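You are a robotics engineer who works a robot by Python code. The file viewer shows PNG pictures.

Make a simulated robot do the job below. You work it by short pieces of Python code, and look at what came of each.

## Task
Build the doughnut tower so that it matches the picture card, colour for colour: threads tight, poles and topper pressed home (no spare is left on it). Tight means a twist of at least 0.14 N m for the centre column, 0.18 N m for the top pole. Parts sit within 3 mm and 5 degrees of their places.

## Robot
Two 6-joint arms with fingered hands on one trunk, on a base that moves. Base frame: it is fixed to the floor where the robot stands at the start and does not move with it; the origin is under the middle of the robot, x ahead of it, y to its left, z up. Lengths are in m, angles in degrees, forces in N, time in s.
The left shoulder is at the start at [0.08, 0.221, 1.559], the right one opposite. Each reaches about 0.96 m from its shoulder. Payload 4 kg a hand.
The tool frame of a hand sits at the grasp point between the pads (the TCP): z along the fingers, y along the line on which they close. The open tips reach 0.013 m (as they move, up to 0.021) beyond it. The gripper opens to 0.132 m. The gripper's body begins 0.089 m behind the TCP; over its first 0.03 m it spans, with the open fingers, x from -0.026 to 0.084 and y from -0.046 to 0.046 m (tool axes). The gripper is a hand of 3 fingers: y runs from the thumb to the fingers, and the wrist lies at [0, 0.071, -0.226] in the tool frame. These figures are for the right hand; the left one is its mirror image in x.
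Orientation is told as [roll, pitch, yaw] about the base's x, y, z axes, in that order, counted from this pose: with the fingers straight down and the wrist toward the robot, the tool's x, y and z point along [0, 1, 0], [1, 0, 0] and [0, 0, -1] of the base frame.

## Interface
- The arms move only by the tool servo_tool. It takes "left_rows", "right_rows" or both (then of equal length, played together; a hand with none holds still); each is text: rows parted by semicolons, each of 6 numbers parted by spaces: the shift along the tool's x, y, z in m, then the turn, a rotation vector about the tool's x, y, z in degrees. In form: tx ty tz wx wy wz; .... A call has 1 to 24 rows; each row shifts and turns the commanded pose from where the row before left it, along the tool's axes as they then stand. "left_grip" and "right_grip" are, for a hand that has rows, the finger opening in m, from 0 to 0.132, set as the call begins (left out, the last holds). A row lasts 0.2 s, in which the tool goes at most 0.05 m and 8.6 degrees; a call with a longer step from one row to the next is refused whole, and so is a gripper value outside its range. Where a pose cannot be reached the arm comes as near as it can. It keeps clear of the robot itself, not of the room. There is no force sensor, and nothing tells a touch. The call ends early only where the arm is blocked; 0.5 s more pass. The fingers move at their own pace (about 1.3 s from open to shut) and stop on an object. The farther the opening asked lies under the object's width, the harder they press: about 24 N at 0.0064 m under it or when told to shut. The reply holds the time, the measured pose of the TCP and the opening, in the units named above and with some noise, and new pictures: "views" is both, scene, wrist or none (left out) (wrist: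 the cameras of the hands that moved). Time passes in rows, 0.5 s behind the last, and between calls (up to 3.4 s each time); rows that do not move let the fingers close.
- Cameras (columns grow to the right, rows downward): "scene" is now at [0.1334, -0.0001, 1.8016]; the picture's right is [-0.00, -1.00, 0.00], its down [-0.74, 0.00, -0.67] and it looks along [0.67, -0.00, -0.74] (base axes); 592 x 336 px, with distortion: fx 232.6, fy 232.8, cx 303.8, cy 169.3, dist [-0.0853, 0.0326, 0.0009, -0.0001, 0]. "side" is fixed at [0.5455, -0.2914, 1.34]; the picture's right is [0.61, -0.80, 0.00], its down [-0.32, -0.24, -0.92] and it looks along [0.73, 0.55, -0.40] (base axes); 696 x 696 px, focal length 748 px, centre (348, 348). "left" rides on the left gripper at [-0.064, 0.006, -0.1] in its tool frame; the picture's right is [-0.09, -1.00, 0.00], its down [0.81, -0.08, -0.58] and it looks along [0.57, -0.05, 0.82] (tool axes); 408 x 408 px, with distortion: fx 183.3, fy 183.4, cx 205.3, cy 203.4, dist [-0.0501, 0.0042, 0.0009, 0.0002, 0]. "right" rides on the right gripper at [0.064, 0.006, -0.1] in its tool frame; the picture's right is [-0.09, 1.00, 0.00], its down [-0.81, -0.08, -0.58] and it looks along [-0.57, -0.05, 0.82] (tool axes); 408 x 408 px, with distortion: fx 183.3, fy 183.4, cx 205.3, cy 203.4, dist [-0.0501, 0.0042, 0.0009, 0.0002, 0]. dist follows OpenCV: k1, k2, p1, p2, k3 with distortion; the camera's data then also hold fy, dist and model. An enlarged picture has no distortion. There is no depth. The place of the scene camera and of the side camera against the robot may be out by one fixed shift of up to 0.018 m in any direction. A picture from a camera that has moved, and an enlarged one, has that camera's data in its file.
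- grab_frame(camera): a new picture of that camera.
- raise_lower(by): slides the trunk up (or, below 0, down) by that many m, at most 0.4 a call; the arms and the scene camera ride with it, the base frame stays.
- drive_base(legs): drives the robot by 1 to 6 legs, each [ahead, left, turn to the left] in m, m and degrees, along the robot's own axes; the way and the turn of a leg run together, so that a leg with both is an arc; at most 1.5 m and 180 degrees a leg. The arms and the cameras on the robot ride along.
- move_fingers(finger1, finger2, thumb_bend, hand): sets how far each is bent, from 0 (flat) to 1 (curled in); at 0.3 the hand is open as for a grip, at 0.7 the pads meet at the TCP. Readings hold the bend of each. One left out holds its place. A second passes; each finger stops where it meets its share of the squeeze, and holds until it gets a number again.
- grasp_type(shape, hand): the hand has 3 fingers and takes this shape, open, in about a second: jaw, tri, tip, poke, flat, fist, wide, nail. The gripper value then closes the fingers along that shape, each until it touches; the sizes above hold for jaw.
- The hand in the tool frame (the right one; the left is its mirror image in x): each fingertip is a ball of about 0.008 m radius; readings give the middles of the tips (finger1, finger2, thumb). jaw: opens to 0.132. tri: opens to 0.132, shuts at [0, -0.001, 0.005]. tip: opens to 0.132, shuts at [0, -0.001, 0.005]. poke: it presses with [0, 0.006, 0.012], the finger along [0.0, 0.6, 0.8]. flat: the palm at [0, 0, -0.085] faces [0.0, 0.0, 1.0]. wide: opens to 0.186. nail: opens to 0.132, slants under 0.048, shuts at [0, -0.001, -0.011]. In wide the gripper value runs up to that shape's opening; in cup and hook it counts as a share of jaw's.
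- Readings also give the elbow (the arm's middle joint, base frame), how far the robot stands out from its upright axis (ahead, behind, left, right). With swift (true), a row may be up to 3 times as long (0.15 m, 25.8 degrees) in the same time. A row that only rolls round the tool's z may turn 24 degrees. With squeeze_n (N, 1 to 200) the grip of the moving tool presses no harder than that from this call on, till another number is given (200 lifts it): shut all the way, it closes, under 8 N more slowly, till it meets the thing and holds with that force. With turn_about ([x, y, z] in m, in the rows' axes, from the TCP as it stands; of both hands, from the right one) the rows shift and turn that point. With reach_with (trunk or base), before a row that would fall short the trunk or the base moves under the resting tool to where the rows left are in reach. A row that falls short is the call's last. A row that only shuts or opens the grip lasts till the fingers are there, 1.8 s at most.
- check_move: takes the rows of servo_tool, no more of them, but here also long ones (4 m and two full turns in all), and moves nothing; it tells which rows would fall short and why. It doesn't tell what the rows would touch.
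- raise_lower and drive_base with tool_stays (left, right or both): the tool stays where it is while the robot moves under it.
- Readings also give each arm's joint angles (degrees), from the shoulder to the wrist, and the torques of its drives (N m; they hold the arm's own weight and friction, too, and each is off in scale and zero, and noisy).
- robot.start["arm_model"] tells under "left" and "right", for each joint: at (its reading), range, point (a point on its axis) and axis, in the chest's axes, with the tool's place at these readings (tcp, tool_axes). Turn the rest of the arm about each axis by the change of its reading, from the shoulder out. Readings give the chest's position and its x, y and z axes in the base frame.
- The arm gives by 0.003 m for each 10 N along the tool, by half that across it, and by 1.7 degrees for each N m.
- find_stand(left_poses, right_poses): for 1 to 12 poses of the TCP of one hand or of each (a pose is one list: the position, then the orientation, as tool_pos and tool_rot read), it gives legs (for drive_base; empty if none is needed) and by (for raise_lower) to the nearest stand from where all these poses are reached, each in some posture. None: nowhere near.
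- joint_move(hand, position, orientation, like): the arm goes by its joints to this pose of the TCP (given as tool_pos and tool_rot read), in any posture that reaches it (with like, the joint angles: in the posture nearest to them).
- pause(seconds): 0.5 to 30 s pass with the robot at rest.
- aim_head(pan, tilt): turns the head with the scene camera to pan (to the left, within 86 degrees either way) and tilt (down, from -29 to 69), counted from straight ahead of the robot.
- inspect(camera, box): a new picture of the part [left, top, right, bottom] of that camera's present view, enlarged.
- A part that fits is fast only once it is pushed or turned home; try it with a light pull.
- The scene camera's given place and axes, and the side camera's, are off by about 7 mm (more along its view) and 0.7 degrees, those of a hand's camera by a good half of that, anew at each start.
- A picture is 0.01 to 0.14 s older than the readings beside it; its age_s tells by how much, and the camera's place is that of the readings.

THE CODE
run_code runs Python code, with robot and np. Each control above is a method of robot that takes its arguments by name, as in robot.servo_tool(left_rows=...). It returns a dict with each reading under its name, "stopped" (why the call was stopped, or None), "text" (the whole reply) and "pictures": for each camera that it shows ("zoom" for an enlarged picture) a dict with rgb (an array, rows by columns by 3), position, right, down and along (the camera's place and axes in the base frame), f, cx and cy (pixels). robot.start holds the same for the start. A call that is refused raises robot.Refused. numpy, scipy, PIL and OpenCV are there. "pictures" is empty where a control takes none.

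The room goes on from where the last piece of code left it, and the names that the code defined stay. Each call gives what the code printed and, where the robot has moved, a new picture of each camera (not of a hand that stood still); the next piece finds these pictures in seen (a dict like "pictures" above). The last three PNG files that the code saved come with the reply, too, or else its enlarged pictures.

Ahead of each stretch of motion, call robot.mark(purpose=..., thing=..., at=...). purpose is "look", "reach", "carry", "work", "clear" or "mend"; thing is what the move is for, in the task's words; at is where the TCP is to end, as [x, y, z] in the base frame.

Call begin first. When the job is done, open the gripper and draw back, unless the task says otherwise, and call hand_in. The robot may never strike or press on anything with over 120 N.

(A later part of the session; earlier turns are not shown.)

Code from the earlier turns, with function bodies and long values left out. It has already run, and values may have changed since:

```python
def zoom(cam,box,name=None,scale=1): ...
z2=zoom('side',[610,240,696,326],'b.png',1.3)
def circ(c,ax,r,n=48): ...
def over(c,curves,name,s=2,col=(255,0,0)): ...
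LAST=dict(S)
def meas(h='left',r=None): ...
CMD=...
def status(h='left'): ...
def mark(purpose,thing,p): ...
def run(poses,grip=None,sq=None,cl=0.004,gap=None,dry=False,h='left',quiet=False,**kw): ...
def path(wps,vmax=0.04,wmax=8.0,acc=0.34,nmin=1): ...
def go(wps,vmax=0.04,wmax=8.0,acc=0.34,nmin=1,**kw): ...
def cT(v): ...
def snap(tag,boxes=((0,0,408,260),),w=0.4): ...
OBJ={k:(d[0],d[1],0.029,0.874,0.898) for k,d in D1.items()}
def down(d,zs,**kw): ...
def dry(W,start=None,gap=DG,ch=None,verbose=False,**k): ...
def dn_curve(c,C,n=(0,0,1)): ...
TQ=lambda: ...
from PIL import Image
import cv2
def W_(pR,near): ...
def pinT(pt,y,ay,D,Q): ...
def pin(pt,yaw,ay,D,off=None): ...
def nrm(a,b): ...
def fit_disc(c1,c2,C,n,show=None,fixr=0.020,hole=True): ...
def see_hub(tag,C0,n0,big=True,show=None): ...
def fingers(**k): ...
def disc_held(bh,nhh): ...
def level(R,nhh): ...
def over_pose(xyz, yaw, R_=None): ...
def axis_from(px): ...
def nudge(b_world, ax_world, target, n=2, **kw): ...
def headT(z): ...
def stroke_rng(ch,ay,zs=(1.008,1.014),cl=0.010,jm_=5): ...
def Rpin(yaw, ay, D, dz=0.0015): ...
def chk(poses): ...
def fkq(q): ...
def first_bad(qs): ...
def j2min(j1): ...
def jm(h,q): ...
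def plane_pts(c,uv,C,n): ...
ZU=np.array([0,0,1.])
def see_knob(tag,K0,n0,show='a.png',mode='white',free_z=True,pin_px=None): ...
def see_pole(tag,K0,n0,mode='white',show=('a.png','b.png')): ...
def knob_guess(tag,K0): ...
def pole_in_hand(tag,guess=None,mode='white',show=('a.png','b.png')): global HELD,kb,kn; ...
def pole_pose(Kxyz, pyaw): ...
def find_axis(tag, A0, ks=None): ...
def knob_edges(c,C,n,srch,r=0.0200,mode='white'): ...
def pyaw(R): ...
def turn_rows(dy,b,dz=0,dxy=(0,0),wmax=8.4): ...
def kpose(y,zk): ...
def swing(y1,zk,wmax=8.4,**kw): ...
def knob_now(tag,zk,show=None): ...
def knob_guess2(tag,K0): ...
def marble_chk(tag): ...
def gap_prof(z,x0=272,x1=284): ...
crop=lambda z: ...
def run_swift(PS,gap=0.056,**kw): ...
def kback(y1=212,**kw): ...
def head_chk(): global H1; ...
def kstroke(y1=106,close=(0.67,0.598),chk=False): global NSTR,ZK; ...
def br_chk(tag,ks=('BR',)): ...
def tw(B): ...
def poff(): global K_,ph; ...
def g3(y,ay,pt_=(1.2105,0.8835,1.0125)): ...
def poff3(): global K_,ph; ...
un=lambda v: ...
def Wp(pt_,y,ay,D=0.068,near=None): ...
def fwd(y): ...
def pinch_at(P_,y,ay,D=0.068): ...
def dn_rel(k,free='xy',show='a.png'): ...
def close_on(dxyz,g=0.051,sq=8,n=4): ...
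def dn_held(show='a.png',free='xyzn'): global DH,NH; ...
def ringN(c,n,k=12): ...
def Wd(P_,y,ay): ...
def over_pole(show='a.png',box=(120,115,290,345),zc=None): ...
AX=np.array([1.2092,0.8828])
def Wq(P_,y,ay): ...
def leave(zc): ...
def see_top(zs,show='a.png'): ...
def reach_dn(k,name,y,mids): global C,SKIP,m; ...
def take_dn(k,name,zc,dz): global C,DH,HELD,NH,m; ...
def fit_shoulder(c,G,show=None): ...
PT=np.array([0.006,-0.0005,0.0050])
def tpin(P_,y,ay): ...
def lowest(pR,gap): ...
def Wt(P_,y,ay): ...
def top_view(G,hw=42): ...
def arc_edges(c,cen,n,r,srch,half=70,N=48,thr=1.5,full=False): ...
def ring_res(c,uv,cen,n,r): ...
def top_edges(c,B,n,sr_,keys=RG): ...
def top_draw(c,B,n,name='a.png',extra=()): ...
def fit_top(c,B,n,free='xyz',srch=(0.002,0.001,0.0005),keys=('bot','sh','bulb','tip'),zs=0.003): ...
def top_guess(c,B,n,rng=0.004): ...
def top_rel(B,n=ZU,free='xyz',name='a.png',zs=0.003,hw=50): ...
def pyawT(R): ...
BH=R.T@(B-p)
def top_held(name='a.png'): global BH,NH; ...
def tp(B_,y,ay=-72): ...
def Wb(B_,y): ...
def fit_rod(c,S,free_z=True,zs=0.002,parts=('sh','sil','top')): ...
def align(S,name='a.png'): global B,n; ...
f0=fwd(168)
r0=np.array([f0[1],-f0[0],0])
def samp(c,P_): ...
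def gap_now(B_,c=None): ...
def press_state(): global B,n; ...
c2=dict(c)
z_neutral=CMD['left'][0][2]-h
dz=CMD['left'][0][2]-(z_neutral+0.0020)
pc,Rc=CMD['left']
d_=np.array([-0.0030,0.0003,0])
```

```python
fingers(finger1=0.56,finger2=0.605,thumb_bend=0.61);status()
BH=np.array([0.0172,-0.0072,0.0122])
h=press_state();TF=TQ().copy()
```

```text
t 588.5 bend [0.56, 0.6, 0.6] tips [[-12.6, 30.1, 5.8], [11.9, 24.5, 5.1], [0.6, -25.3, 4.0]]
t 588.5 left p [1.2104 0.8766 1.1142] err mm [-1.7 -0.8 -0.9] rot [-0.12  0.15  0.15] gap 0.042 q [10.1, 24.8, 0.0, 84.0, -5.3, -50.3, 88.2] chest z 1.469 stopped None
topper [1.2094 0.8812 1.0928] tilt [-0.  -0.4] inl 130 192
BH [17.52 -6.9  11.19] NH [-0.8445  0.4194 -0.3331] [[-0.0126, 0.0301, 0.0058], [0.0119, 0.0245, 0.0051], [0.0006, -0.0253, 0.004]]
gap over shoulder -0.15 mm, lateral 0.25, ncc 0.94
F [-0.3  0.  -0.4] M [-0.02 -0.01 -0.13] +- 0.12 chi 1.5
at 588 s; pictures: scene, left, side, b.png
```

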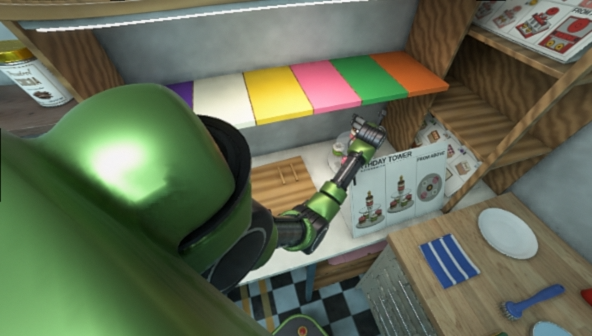

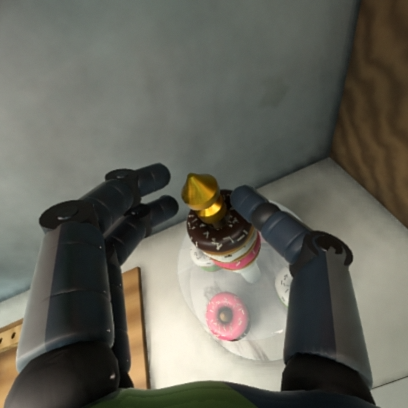

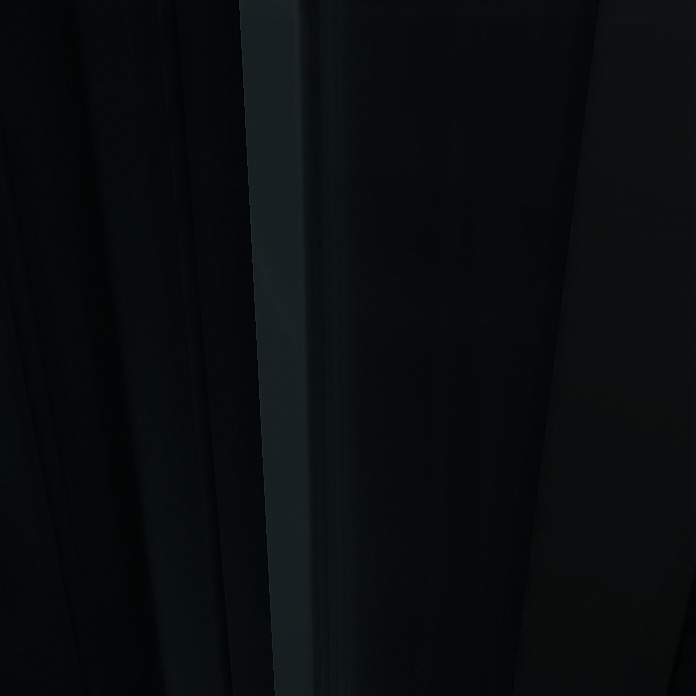

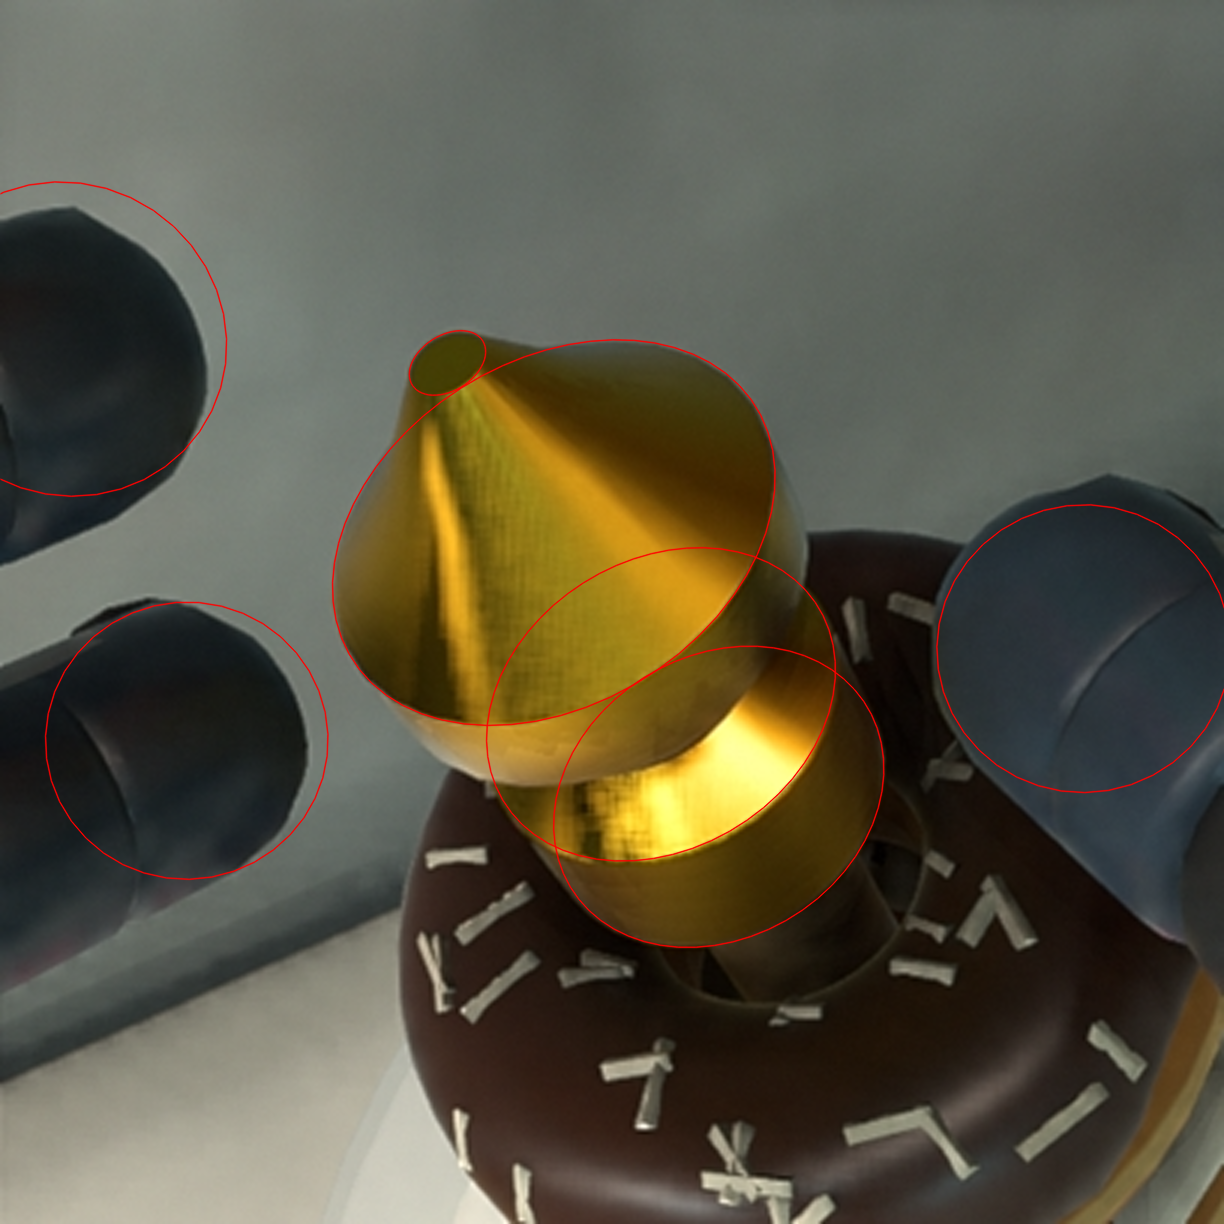

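```python
pc,Rc=CMD['left'];run([(pc+f0*0.0009+r0*0.0004,Rc)],gap=0.04,cl=0.002,sq=14)
fingers(finger2=0.70,thumb_bend=0.668);status()
T0=TF.copy();h=press_state()
down((0,0),(-0.0007,-0.0013),gap=0.036,cl=0.002)
h=press_state();print('commanded base height',(CMD['left'][0]+CMD['left'][1]@BH)[2])
```

```text
1 rows ((0.03, 'fore2-card', 1), 50.7, 'maxdq', 0) every row is in reach
t 589.1 left p [1.2115 0.878  1.1141] err mm [-1.2 -0.1 -1. ] rot [-0.12  0.15  0.15] gap 0.0412 q [10.1, 25.0, 0.0, 83.7, -5.3, -50.2, 88.2] chest z 1.469 stopped None
t 590.3 bend [0.56, 0.64, 0.65] tips [[-12.6, 30.1, 5.8], [11.8, 17.1, 8.2], [-0.5, -15.7, 2.9]]
t 590.3 left p [1.2112 0.8782 1.1138] err mm [-1.5  0.  -1.3] rot [-0.07  0.03  0.11] gap 0.0331 q [10.2, 24.9, 0.0, 83.7, -5.3, -50.2, 88.3] chest z 1.469 stopped None
topper [1.2101 0.882  1.0926] tilt [ 0.1 -0.6] inl 130 184
BH [17.64 -6.83 10.35] NH [-0.846   0.4151 -0.3346] [[-0.0126, 0.0301, 0.0058], [0.0118, 0.0171, 0.0082], [-0.0005, -0.0157, 0.0029]]
gap over shoulder -0.25 mm, lateral 0.45, ncc 0.93
F [ 2.6  2.5 -1. ] M [-0.01  0.02  0.14] +- 0.12 chi 1.9
2 rows ((0.0306, 'fore2-card', 1), 50.8, 'maxdq', 0.1) every row is in reach
t 591.7 left p [1.2111 0.8777 1.1143] err mm [-1.6 -0.4 -2.1] rot [-0.12  0.15  0.15] gap 0.0331 q [10.1, 24.8, 0.0, 84.1, -5.3, -50.4, 88.3] chest z 1.469 stopped None
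topper [1.21   0.8817 1.0927] tilt [ 0.2 -0.5] inl 128 184
BH [17.89 -7.11 10.69] NH [-0.8457  0.4159 -0.3346] [[-0.0126, 0.0301, 0.0058], [0.0123, 0.0169, 0.0081], [-0.0005, -0.0157, 0.0029]]
gap over shoulder -0.20 mm, lateral 0.40, ncc 0.94
F [ 0.6 -1.1  3.4] M [0.01 0.04 0.19] +- 0.12 chi 2.5
commanded base height 1.0947439261624732
at 592 s; pictures: scene, left, side, b.png
```

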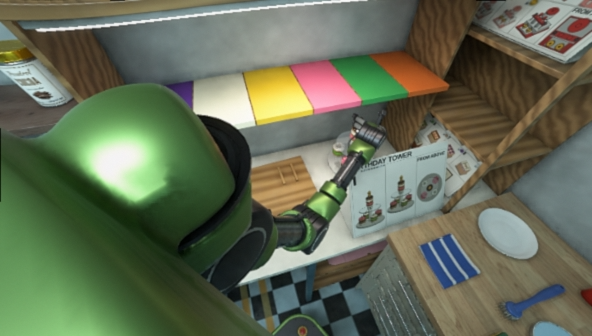

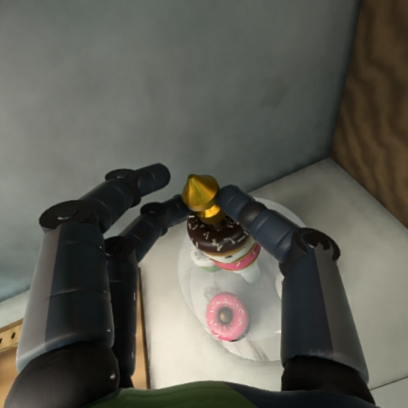

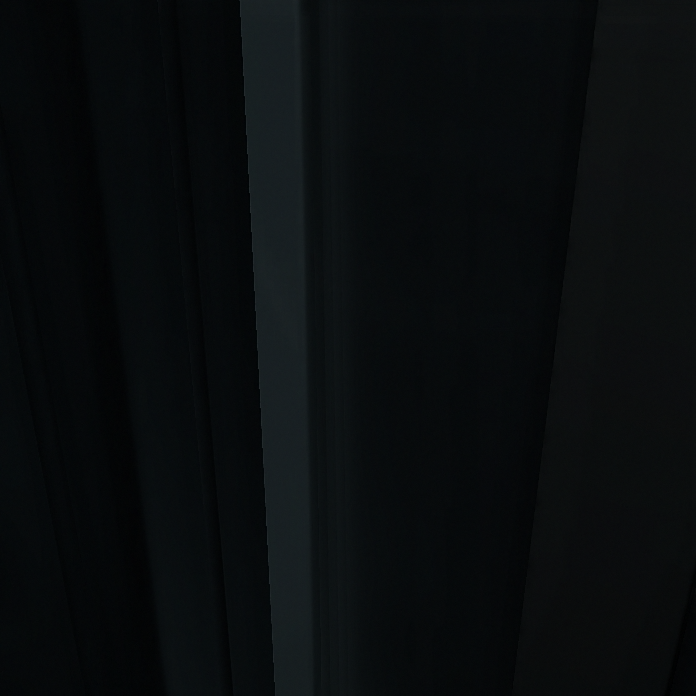

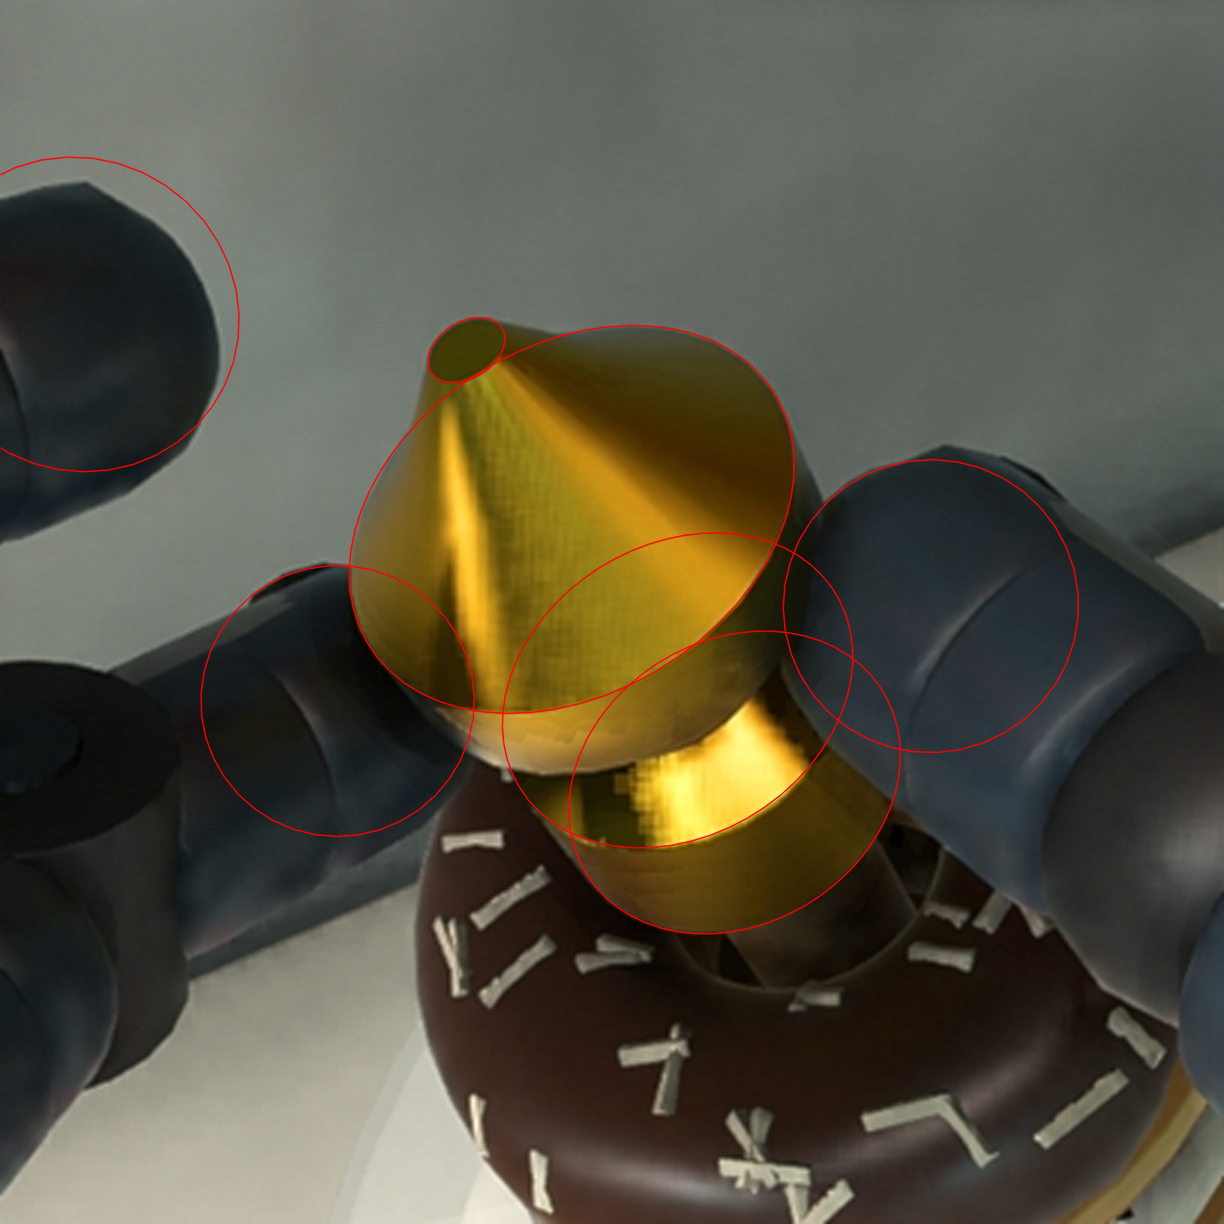

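```python
HELD=None;OBJ['topper']=(1.2098,0.8817,0.0125,1.092,1.122);OBJ['toptip']=(1.2098,0.8817,0.007,1.12,1.134);SKIP={'colstud'}
pc,Rc=CMD['left'];P0=pc+Rc@PT
W=[W_((pc-f0*0.026-r0*0.001+[0,0,0.005],Rc),168),Wt([1.14,0.838,1.115],148,-70),Wt([1.03,0.80,1.07],130,-72)]
v=dry(W,gap=0.046,verbose=True,vmax=0.03);print(v,chk(path(W,vmax=0.03)))
```

```text
1 [1.2119 0.8686 1.1185] [  9.  25.   0.  84.  -6. -51.  89.] 0.005 fing-toptip
2 [1.2044 0.8509 1.1215] [  8.  22.   0.  89.  -7. -53.  90.] 0.017 fing-toptip
3 [1.1814 0.8436 1.1219] [ 12.  17.   0.  97.   7. -55.  77.] 0.021 fing-t1
4 [1.1581 0.839  1.1221] [ 17.  13.   0. 102.  20. -58.  65.] 0.028 neck-card
5 [1.1305 0.8318 1.1215] [ 23.   9.   0. 107.  31. -63.  55.] 0.027 neck-card
6 [1.1036 0.8231 1.1149] [ 27.   6.   0. 110.  39. -68.  46.] 0.024 palm-card
7 [1.0781 0.8144 1.104 ] [ 32.   3.   0. 111.  46. -72.  38.] 0.027 palm-card
8 [1.0536 0.8056 1.091 ] [ 36.   0.   0. 112.  51. -75.  31.] 0.044 palm-card
9 [1.0372 0.7997 1.0817] [ 39.  -2.   0. 112.  54. -78.  27.] 0.06 palm-card
10 [1.029  0.7967 1.077 ] [ 40.  -2.   0. 112.  55. -79.  25.] 0.065 fing-card
(10, ((0.0051, 'fing-toptip', 1), 22.6, 'maxdq', 13.6)) every row is in reach
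at 592 s; pictures: scene, side
```

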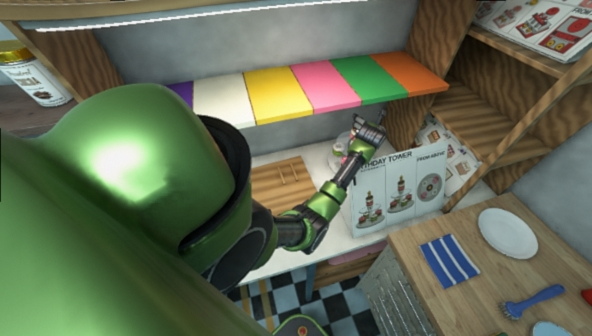

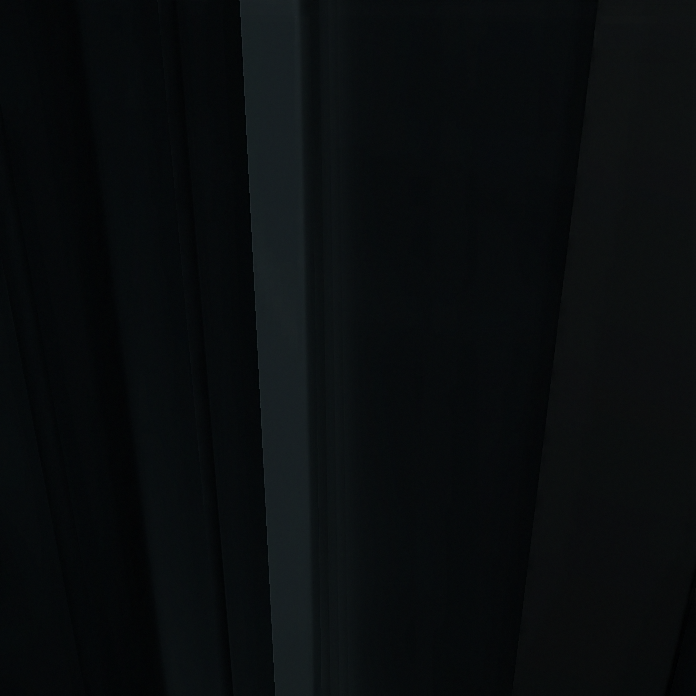

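```python
import inspect as _i
print(W)
print(status())
```

```text
[[np.float64(1.2063593172525666), np.float64(0.8529311514609561), np.float64(1.1213602247160386), np.float64(115.32720519353667), np.float64(-57.99063159954268), np.float64(-52.29733150096313)], [np.float64(1.1402288097753572), np.float64(0.8347366669942958), np.float64(1.122109733031597), np.float64(100.8260199759568), np.float64(-60.54726970564368), np.float64(-45.982950824678426)], [np.float64(1.029020344911831), np.float64(0.7966672235598355), np.float64(1.0770130504852105), np.float64(80.0981147037258), np.float64(-61.871968638571744), np.float64(-49.095235480383714)]]
t 591.7 left p [1.2111 0.8777 1.1143] err mm [-1.6 -0.4 -2.1] rot [-0.12  0.15  0.15] gap 0.0331 q [10.1, 24.8, 0.0, 84.1, -5.3, -50.4, 88.3] chest z 1.469 stopped None
None
at 592 s; pictures: none, as the robot has not moved
```

```python
mark('clear','topper',W[-1][:3])
fingers(finger1=0.55,finger2=0.59,thumb_bend=0.60)
status()
```

```text
t 593.2 bend [0.55, 0.59, 0.6] tips [[-12.6, 31.8, 5.3], [11.0, 25.8, 5.8], [0.5, -25.0, 3.6]]
t 593.2 left p [1.2121 0.876  1.1143] err mm [-0.6 -2.2 -2.1] rot [-0.1   0.24  0.15] gap 0.0439 q [10.1, 24.8, 0.0, 84.1, -5.3, -50.5, 88.3] chest z 1.469 stopped None
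at 593 s; pictures: scene, left, side
```

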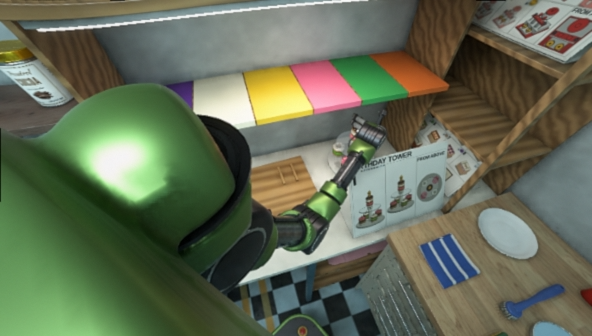

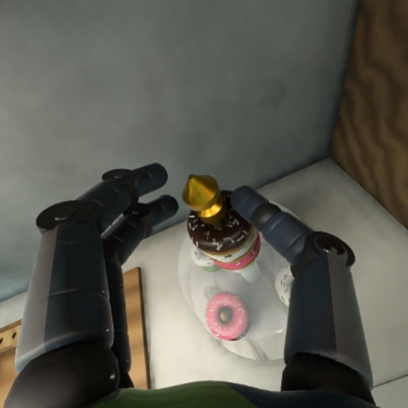

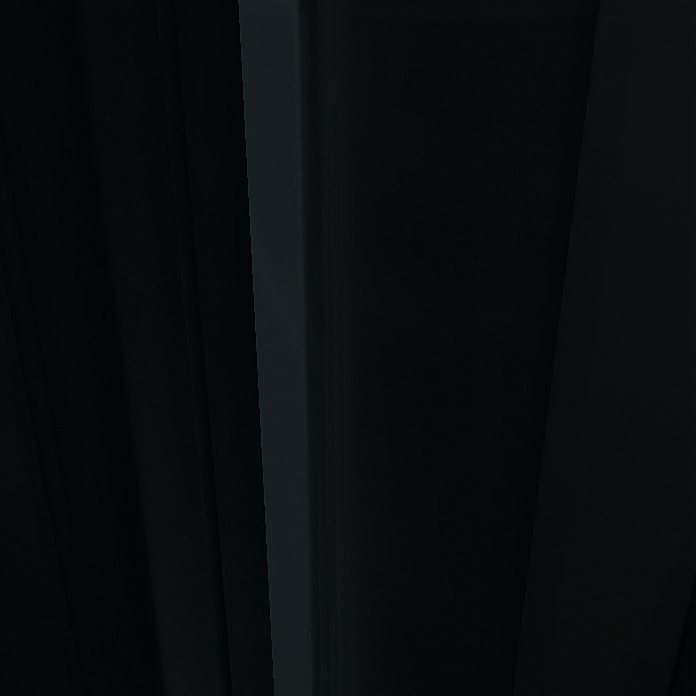

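```python
c=top_view([*AX,1.105],hw=45)
im=np.asarray(c['rgb']).astype(np.uint8)
Image.fromarray(cv2.resize(im,None,fx=1.5,fy=1.5,interpolation=cv2.INTER_CUBIC)).save('a.png')
print(im.shape)
```

```text
(408, 408, 3)
at 593 s; pictures: a.png
```

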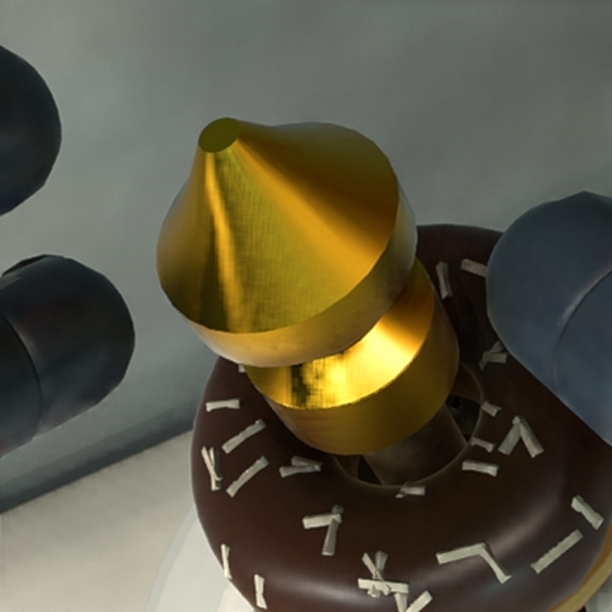

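```python
go(W,vmax=0.03,gap=0.046,cl=0.003)
status()
```

```text
10 rows ((0.0051, 'fing-toptip', 1), 22.7, 'maxdq', 13.6) every row is in reach
t 595.7 left p [1.0273 0.7952 1.0762] err mm [-1.7 -1.5 -0.8] rot [-0.15  0.25  0.25] gap 0.0439 q [40.9, -2.8, 0.0, 112.7, 54.8, -79.2, 24.8] chest z 1.469 stopped None
t 595.7 left p [1.0273 0.7952 1.0762] err mm [-1.7 -1.5 -0.8] rot [-0.15  0.25  0.25] gap 0.0439 q [40.9, -2.8, 0.0, 112.7, 54.8, -79.2, 24.8] chest z 1.469 stopped None
at 596 s; pictures: scene, left, side
```

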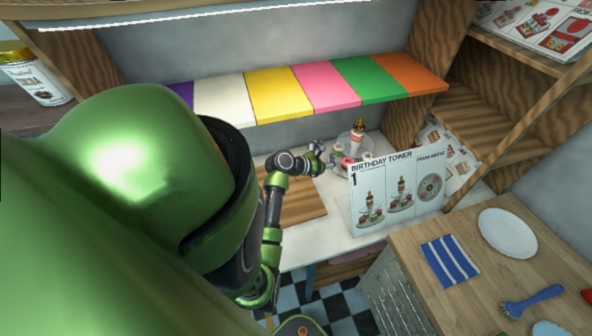

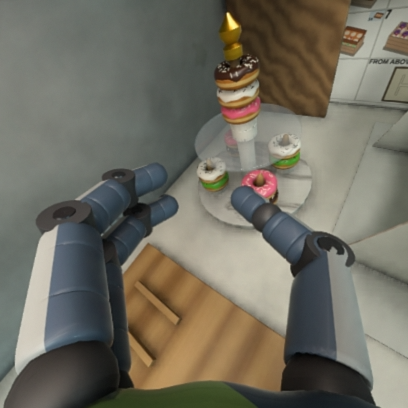

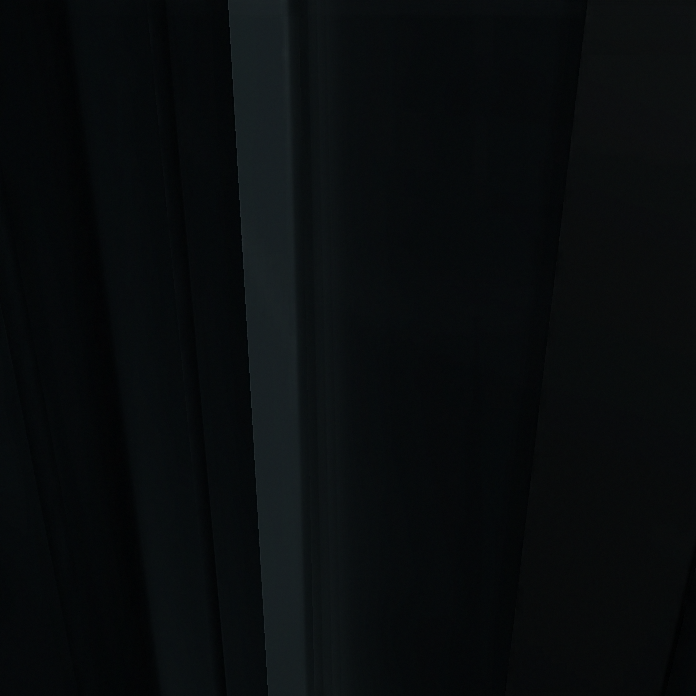

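```python
a=zoom('left',(130,5,360,235),'a.png',2)
b=zoom('left',(190,5,280,95),'b.png',2)
c=zoom('scene',(335,125,465,240),'c.png',2)
```

```text
at 596 s; pictures: a.png, b.png, c.png
```

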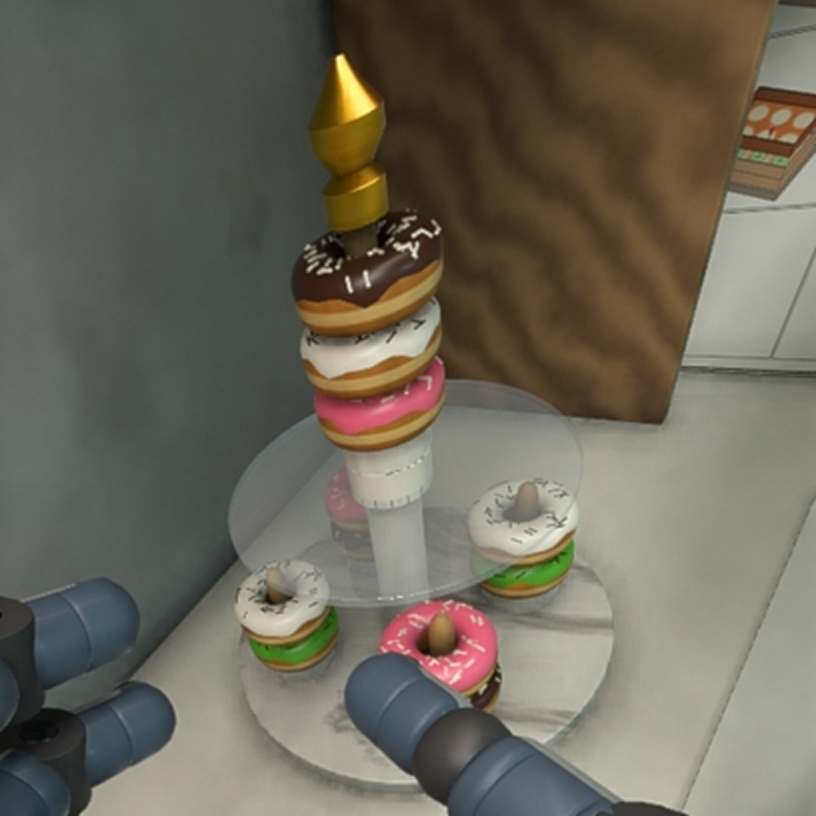

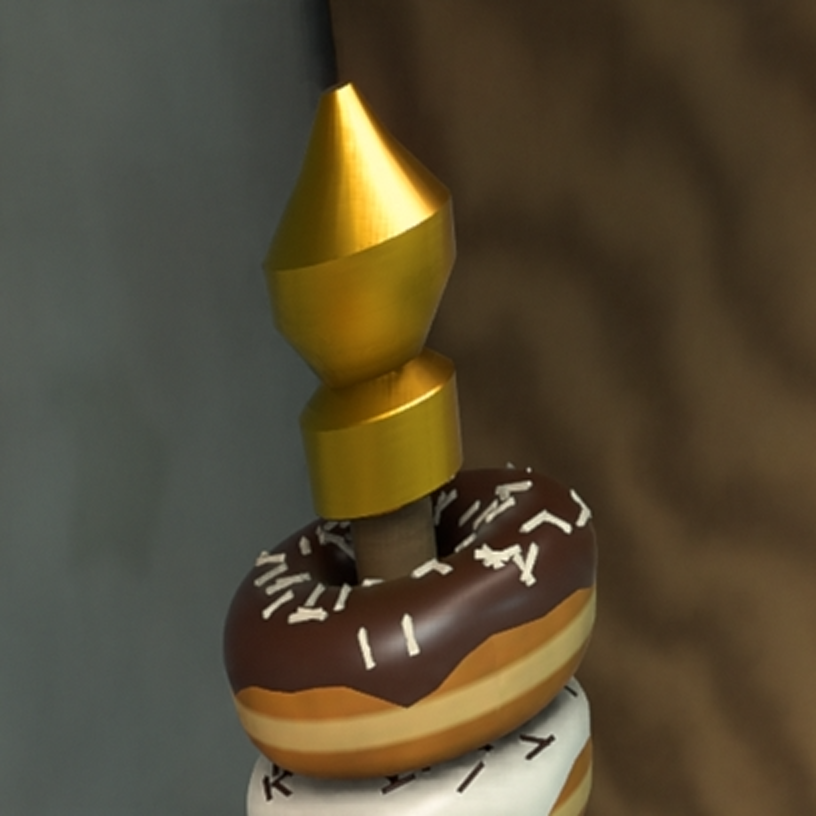

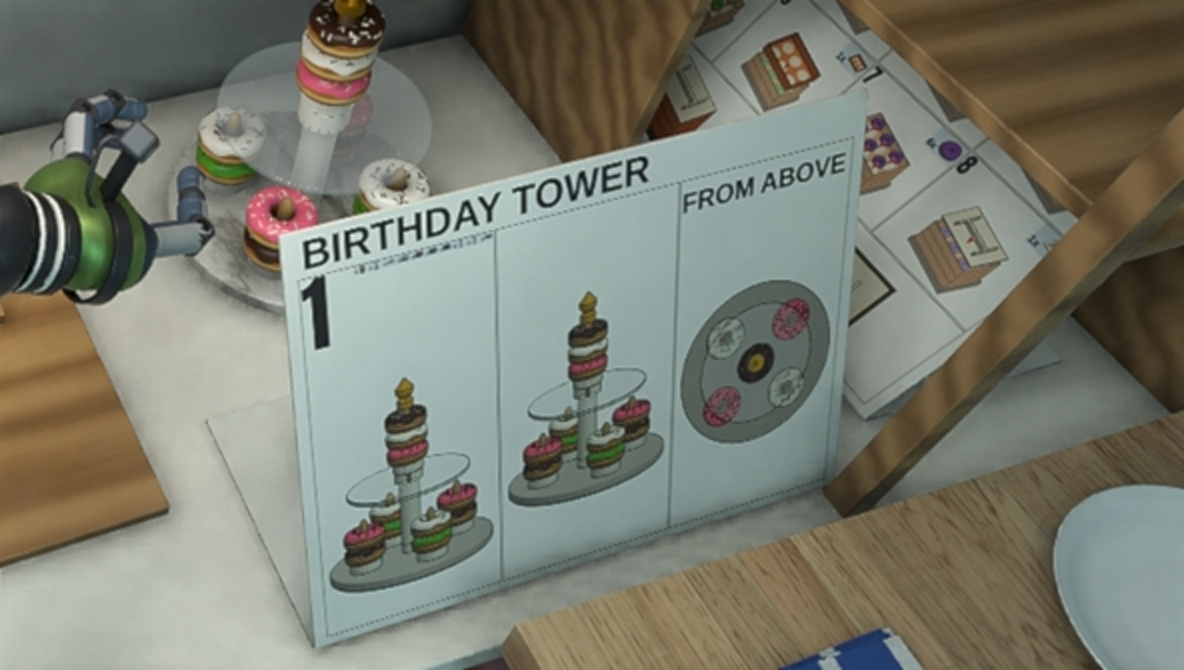

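```python
z=zoom('left',(185,5,305,125))
c=cT(z)
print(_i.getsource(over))
print(OBJ.get('topper'),OBJ.get('toptip'))
over(c,[dn_curve(c,np.r_[AX,z_]) for z_ in [1.0262,1.0497,1.073]]+[circ(np.r_[AX,1.092],ZU,0.0105),circ(np.r_[AX,1.133],ZU,0.002)],'a.png',2.2)
z2=zoom('scene',(338,110,383,155))
c2=cT(z2)
over(c2,[dn_curve(c2,np.r_[AX,z_]) for z_ in [1.0262,1.0497,1.073]]+[circ(np.r_[AX,1.092],ZU,0.0105),circ(np.r_[AX,1.133],ZU,0.002)],'b.png',2.2)
```

```text
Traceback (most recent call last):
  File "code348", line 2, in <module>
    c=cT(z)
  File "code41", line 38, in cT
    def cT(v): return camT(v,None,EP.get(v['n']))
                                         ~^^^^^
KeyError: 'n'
at 596 s; pictures: 2031_zoom.png
```

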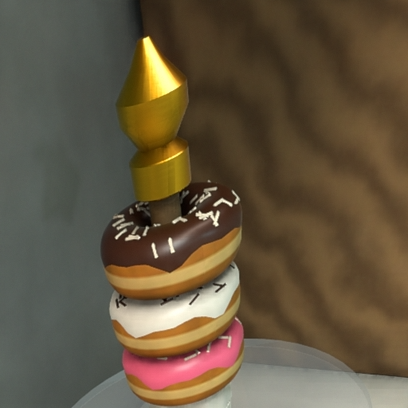

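```python
c=cT(snap('final',((185,5,305,125),),w=0)[0])
print(OBJ.get('topper'),OBJ.get('toptip'))
over(c,[dn_curve(c,np.r_[AX,z_]) for z_ in [1.0262,1.0497,1.073]]+[circ(np.r_[AX,1.092],ZU,0.0105),circ(np.r_[AX,1.133],ZU,0.002)],'a.png',2.2)
```

```text
(1.2098, 0.8817, 0.0125, 1.092, 1.122) (1.2098, 0.8817, 0.007, 1.12, 1.134)
at 596 s; pictures: a.png
```

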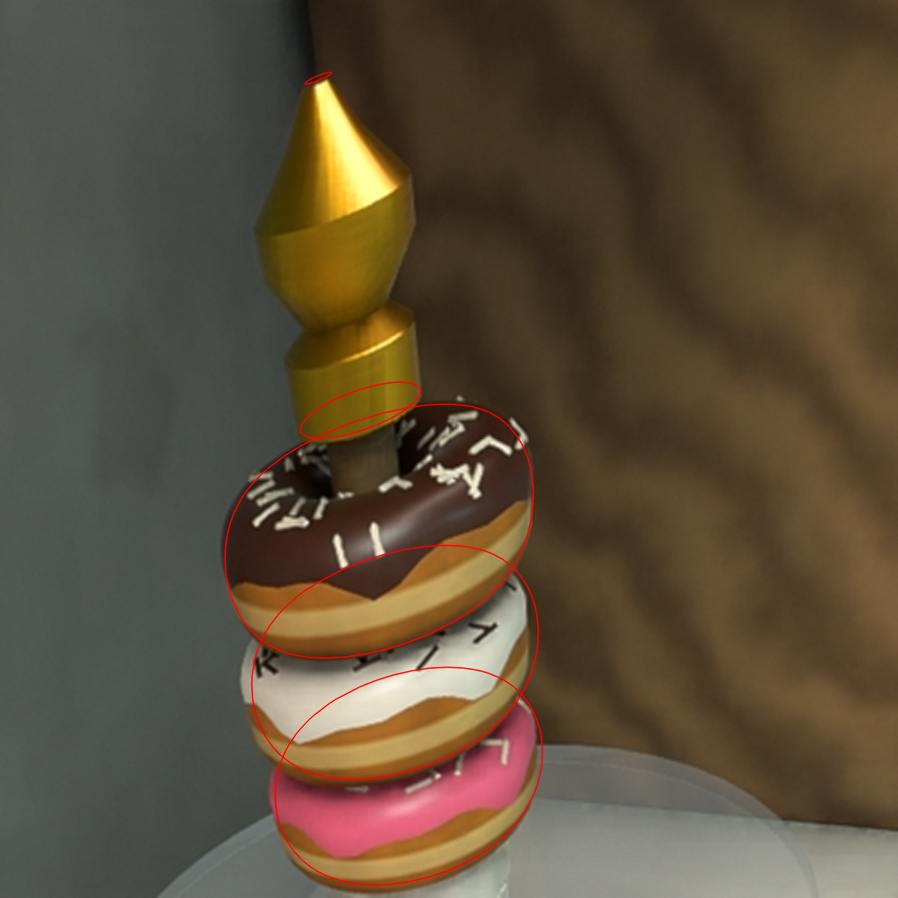

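```python
zoom('scene',(325,112,395,182),'a.png',1.6)
zoom('left',(190,125,315,235),'b.png',2)
zoom('scene',(240,140,370,250),'c.png',1.5)
```

```text
at 596 s; pictures: a.png, b.png, c.png
```

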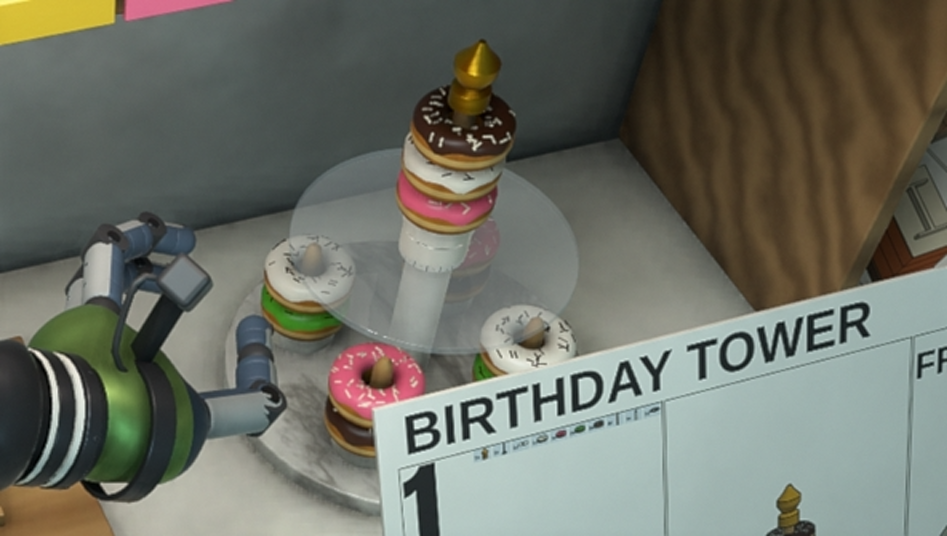

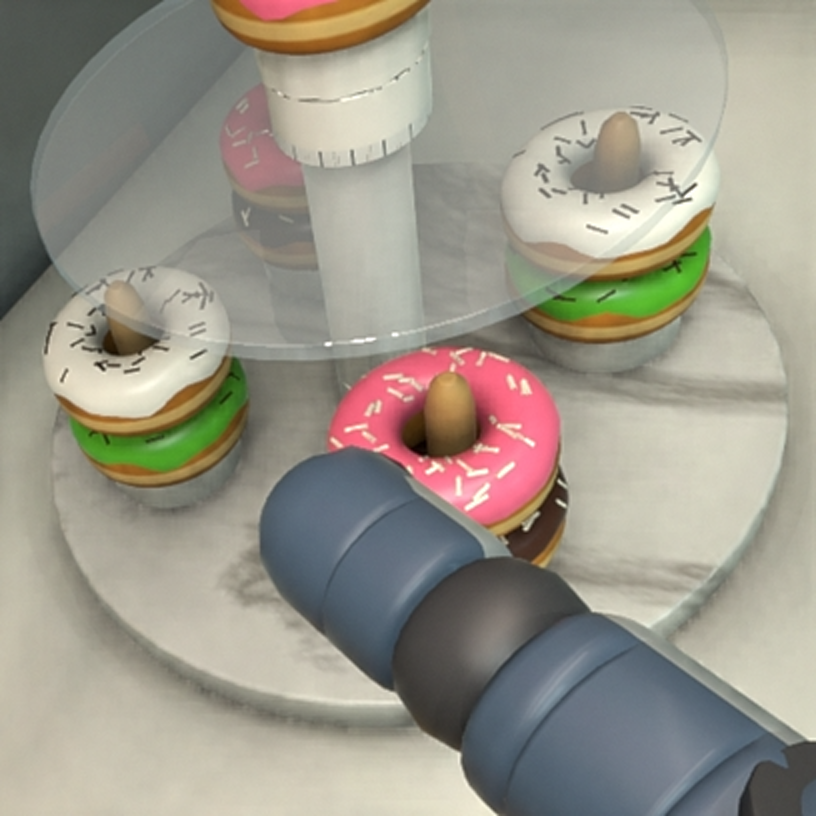

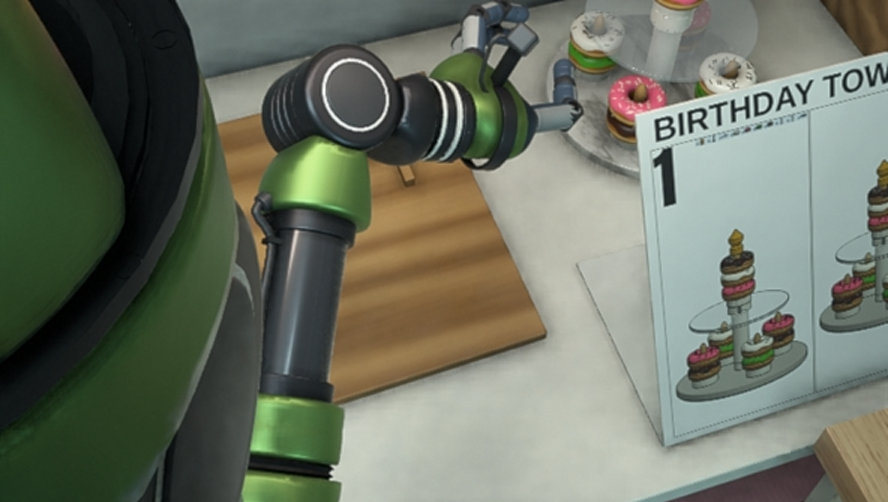

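Request:
hand_in()

```text
Handed in.
```

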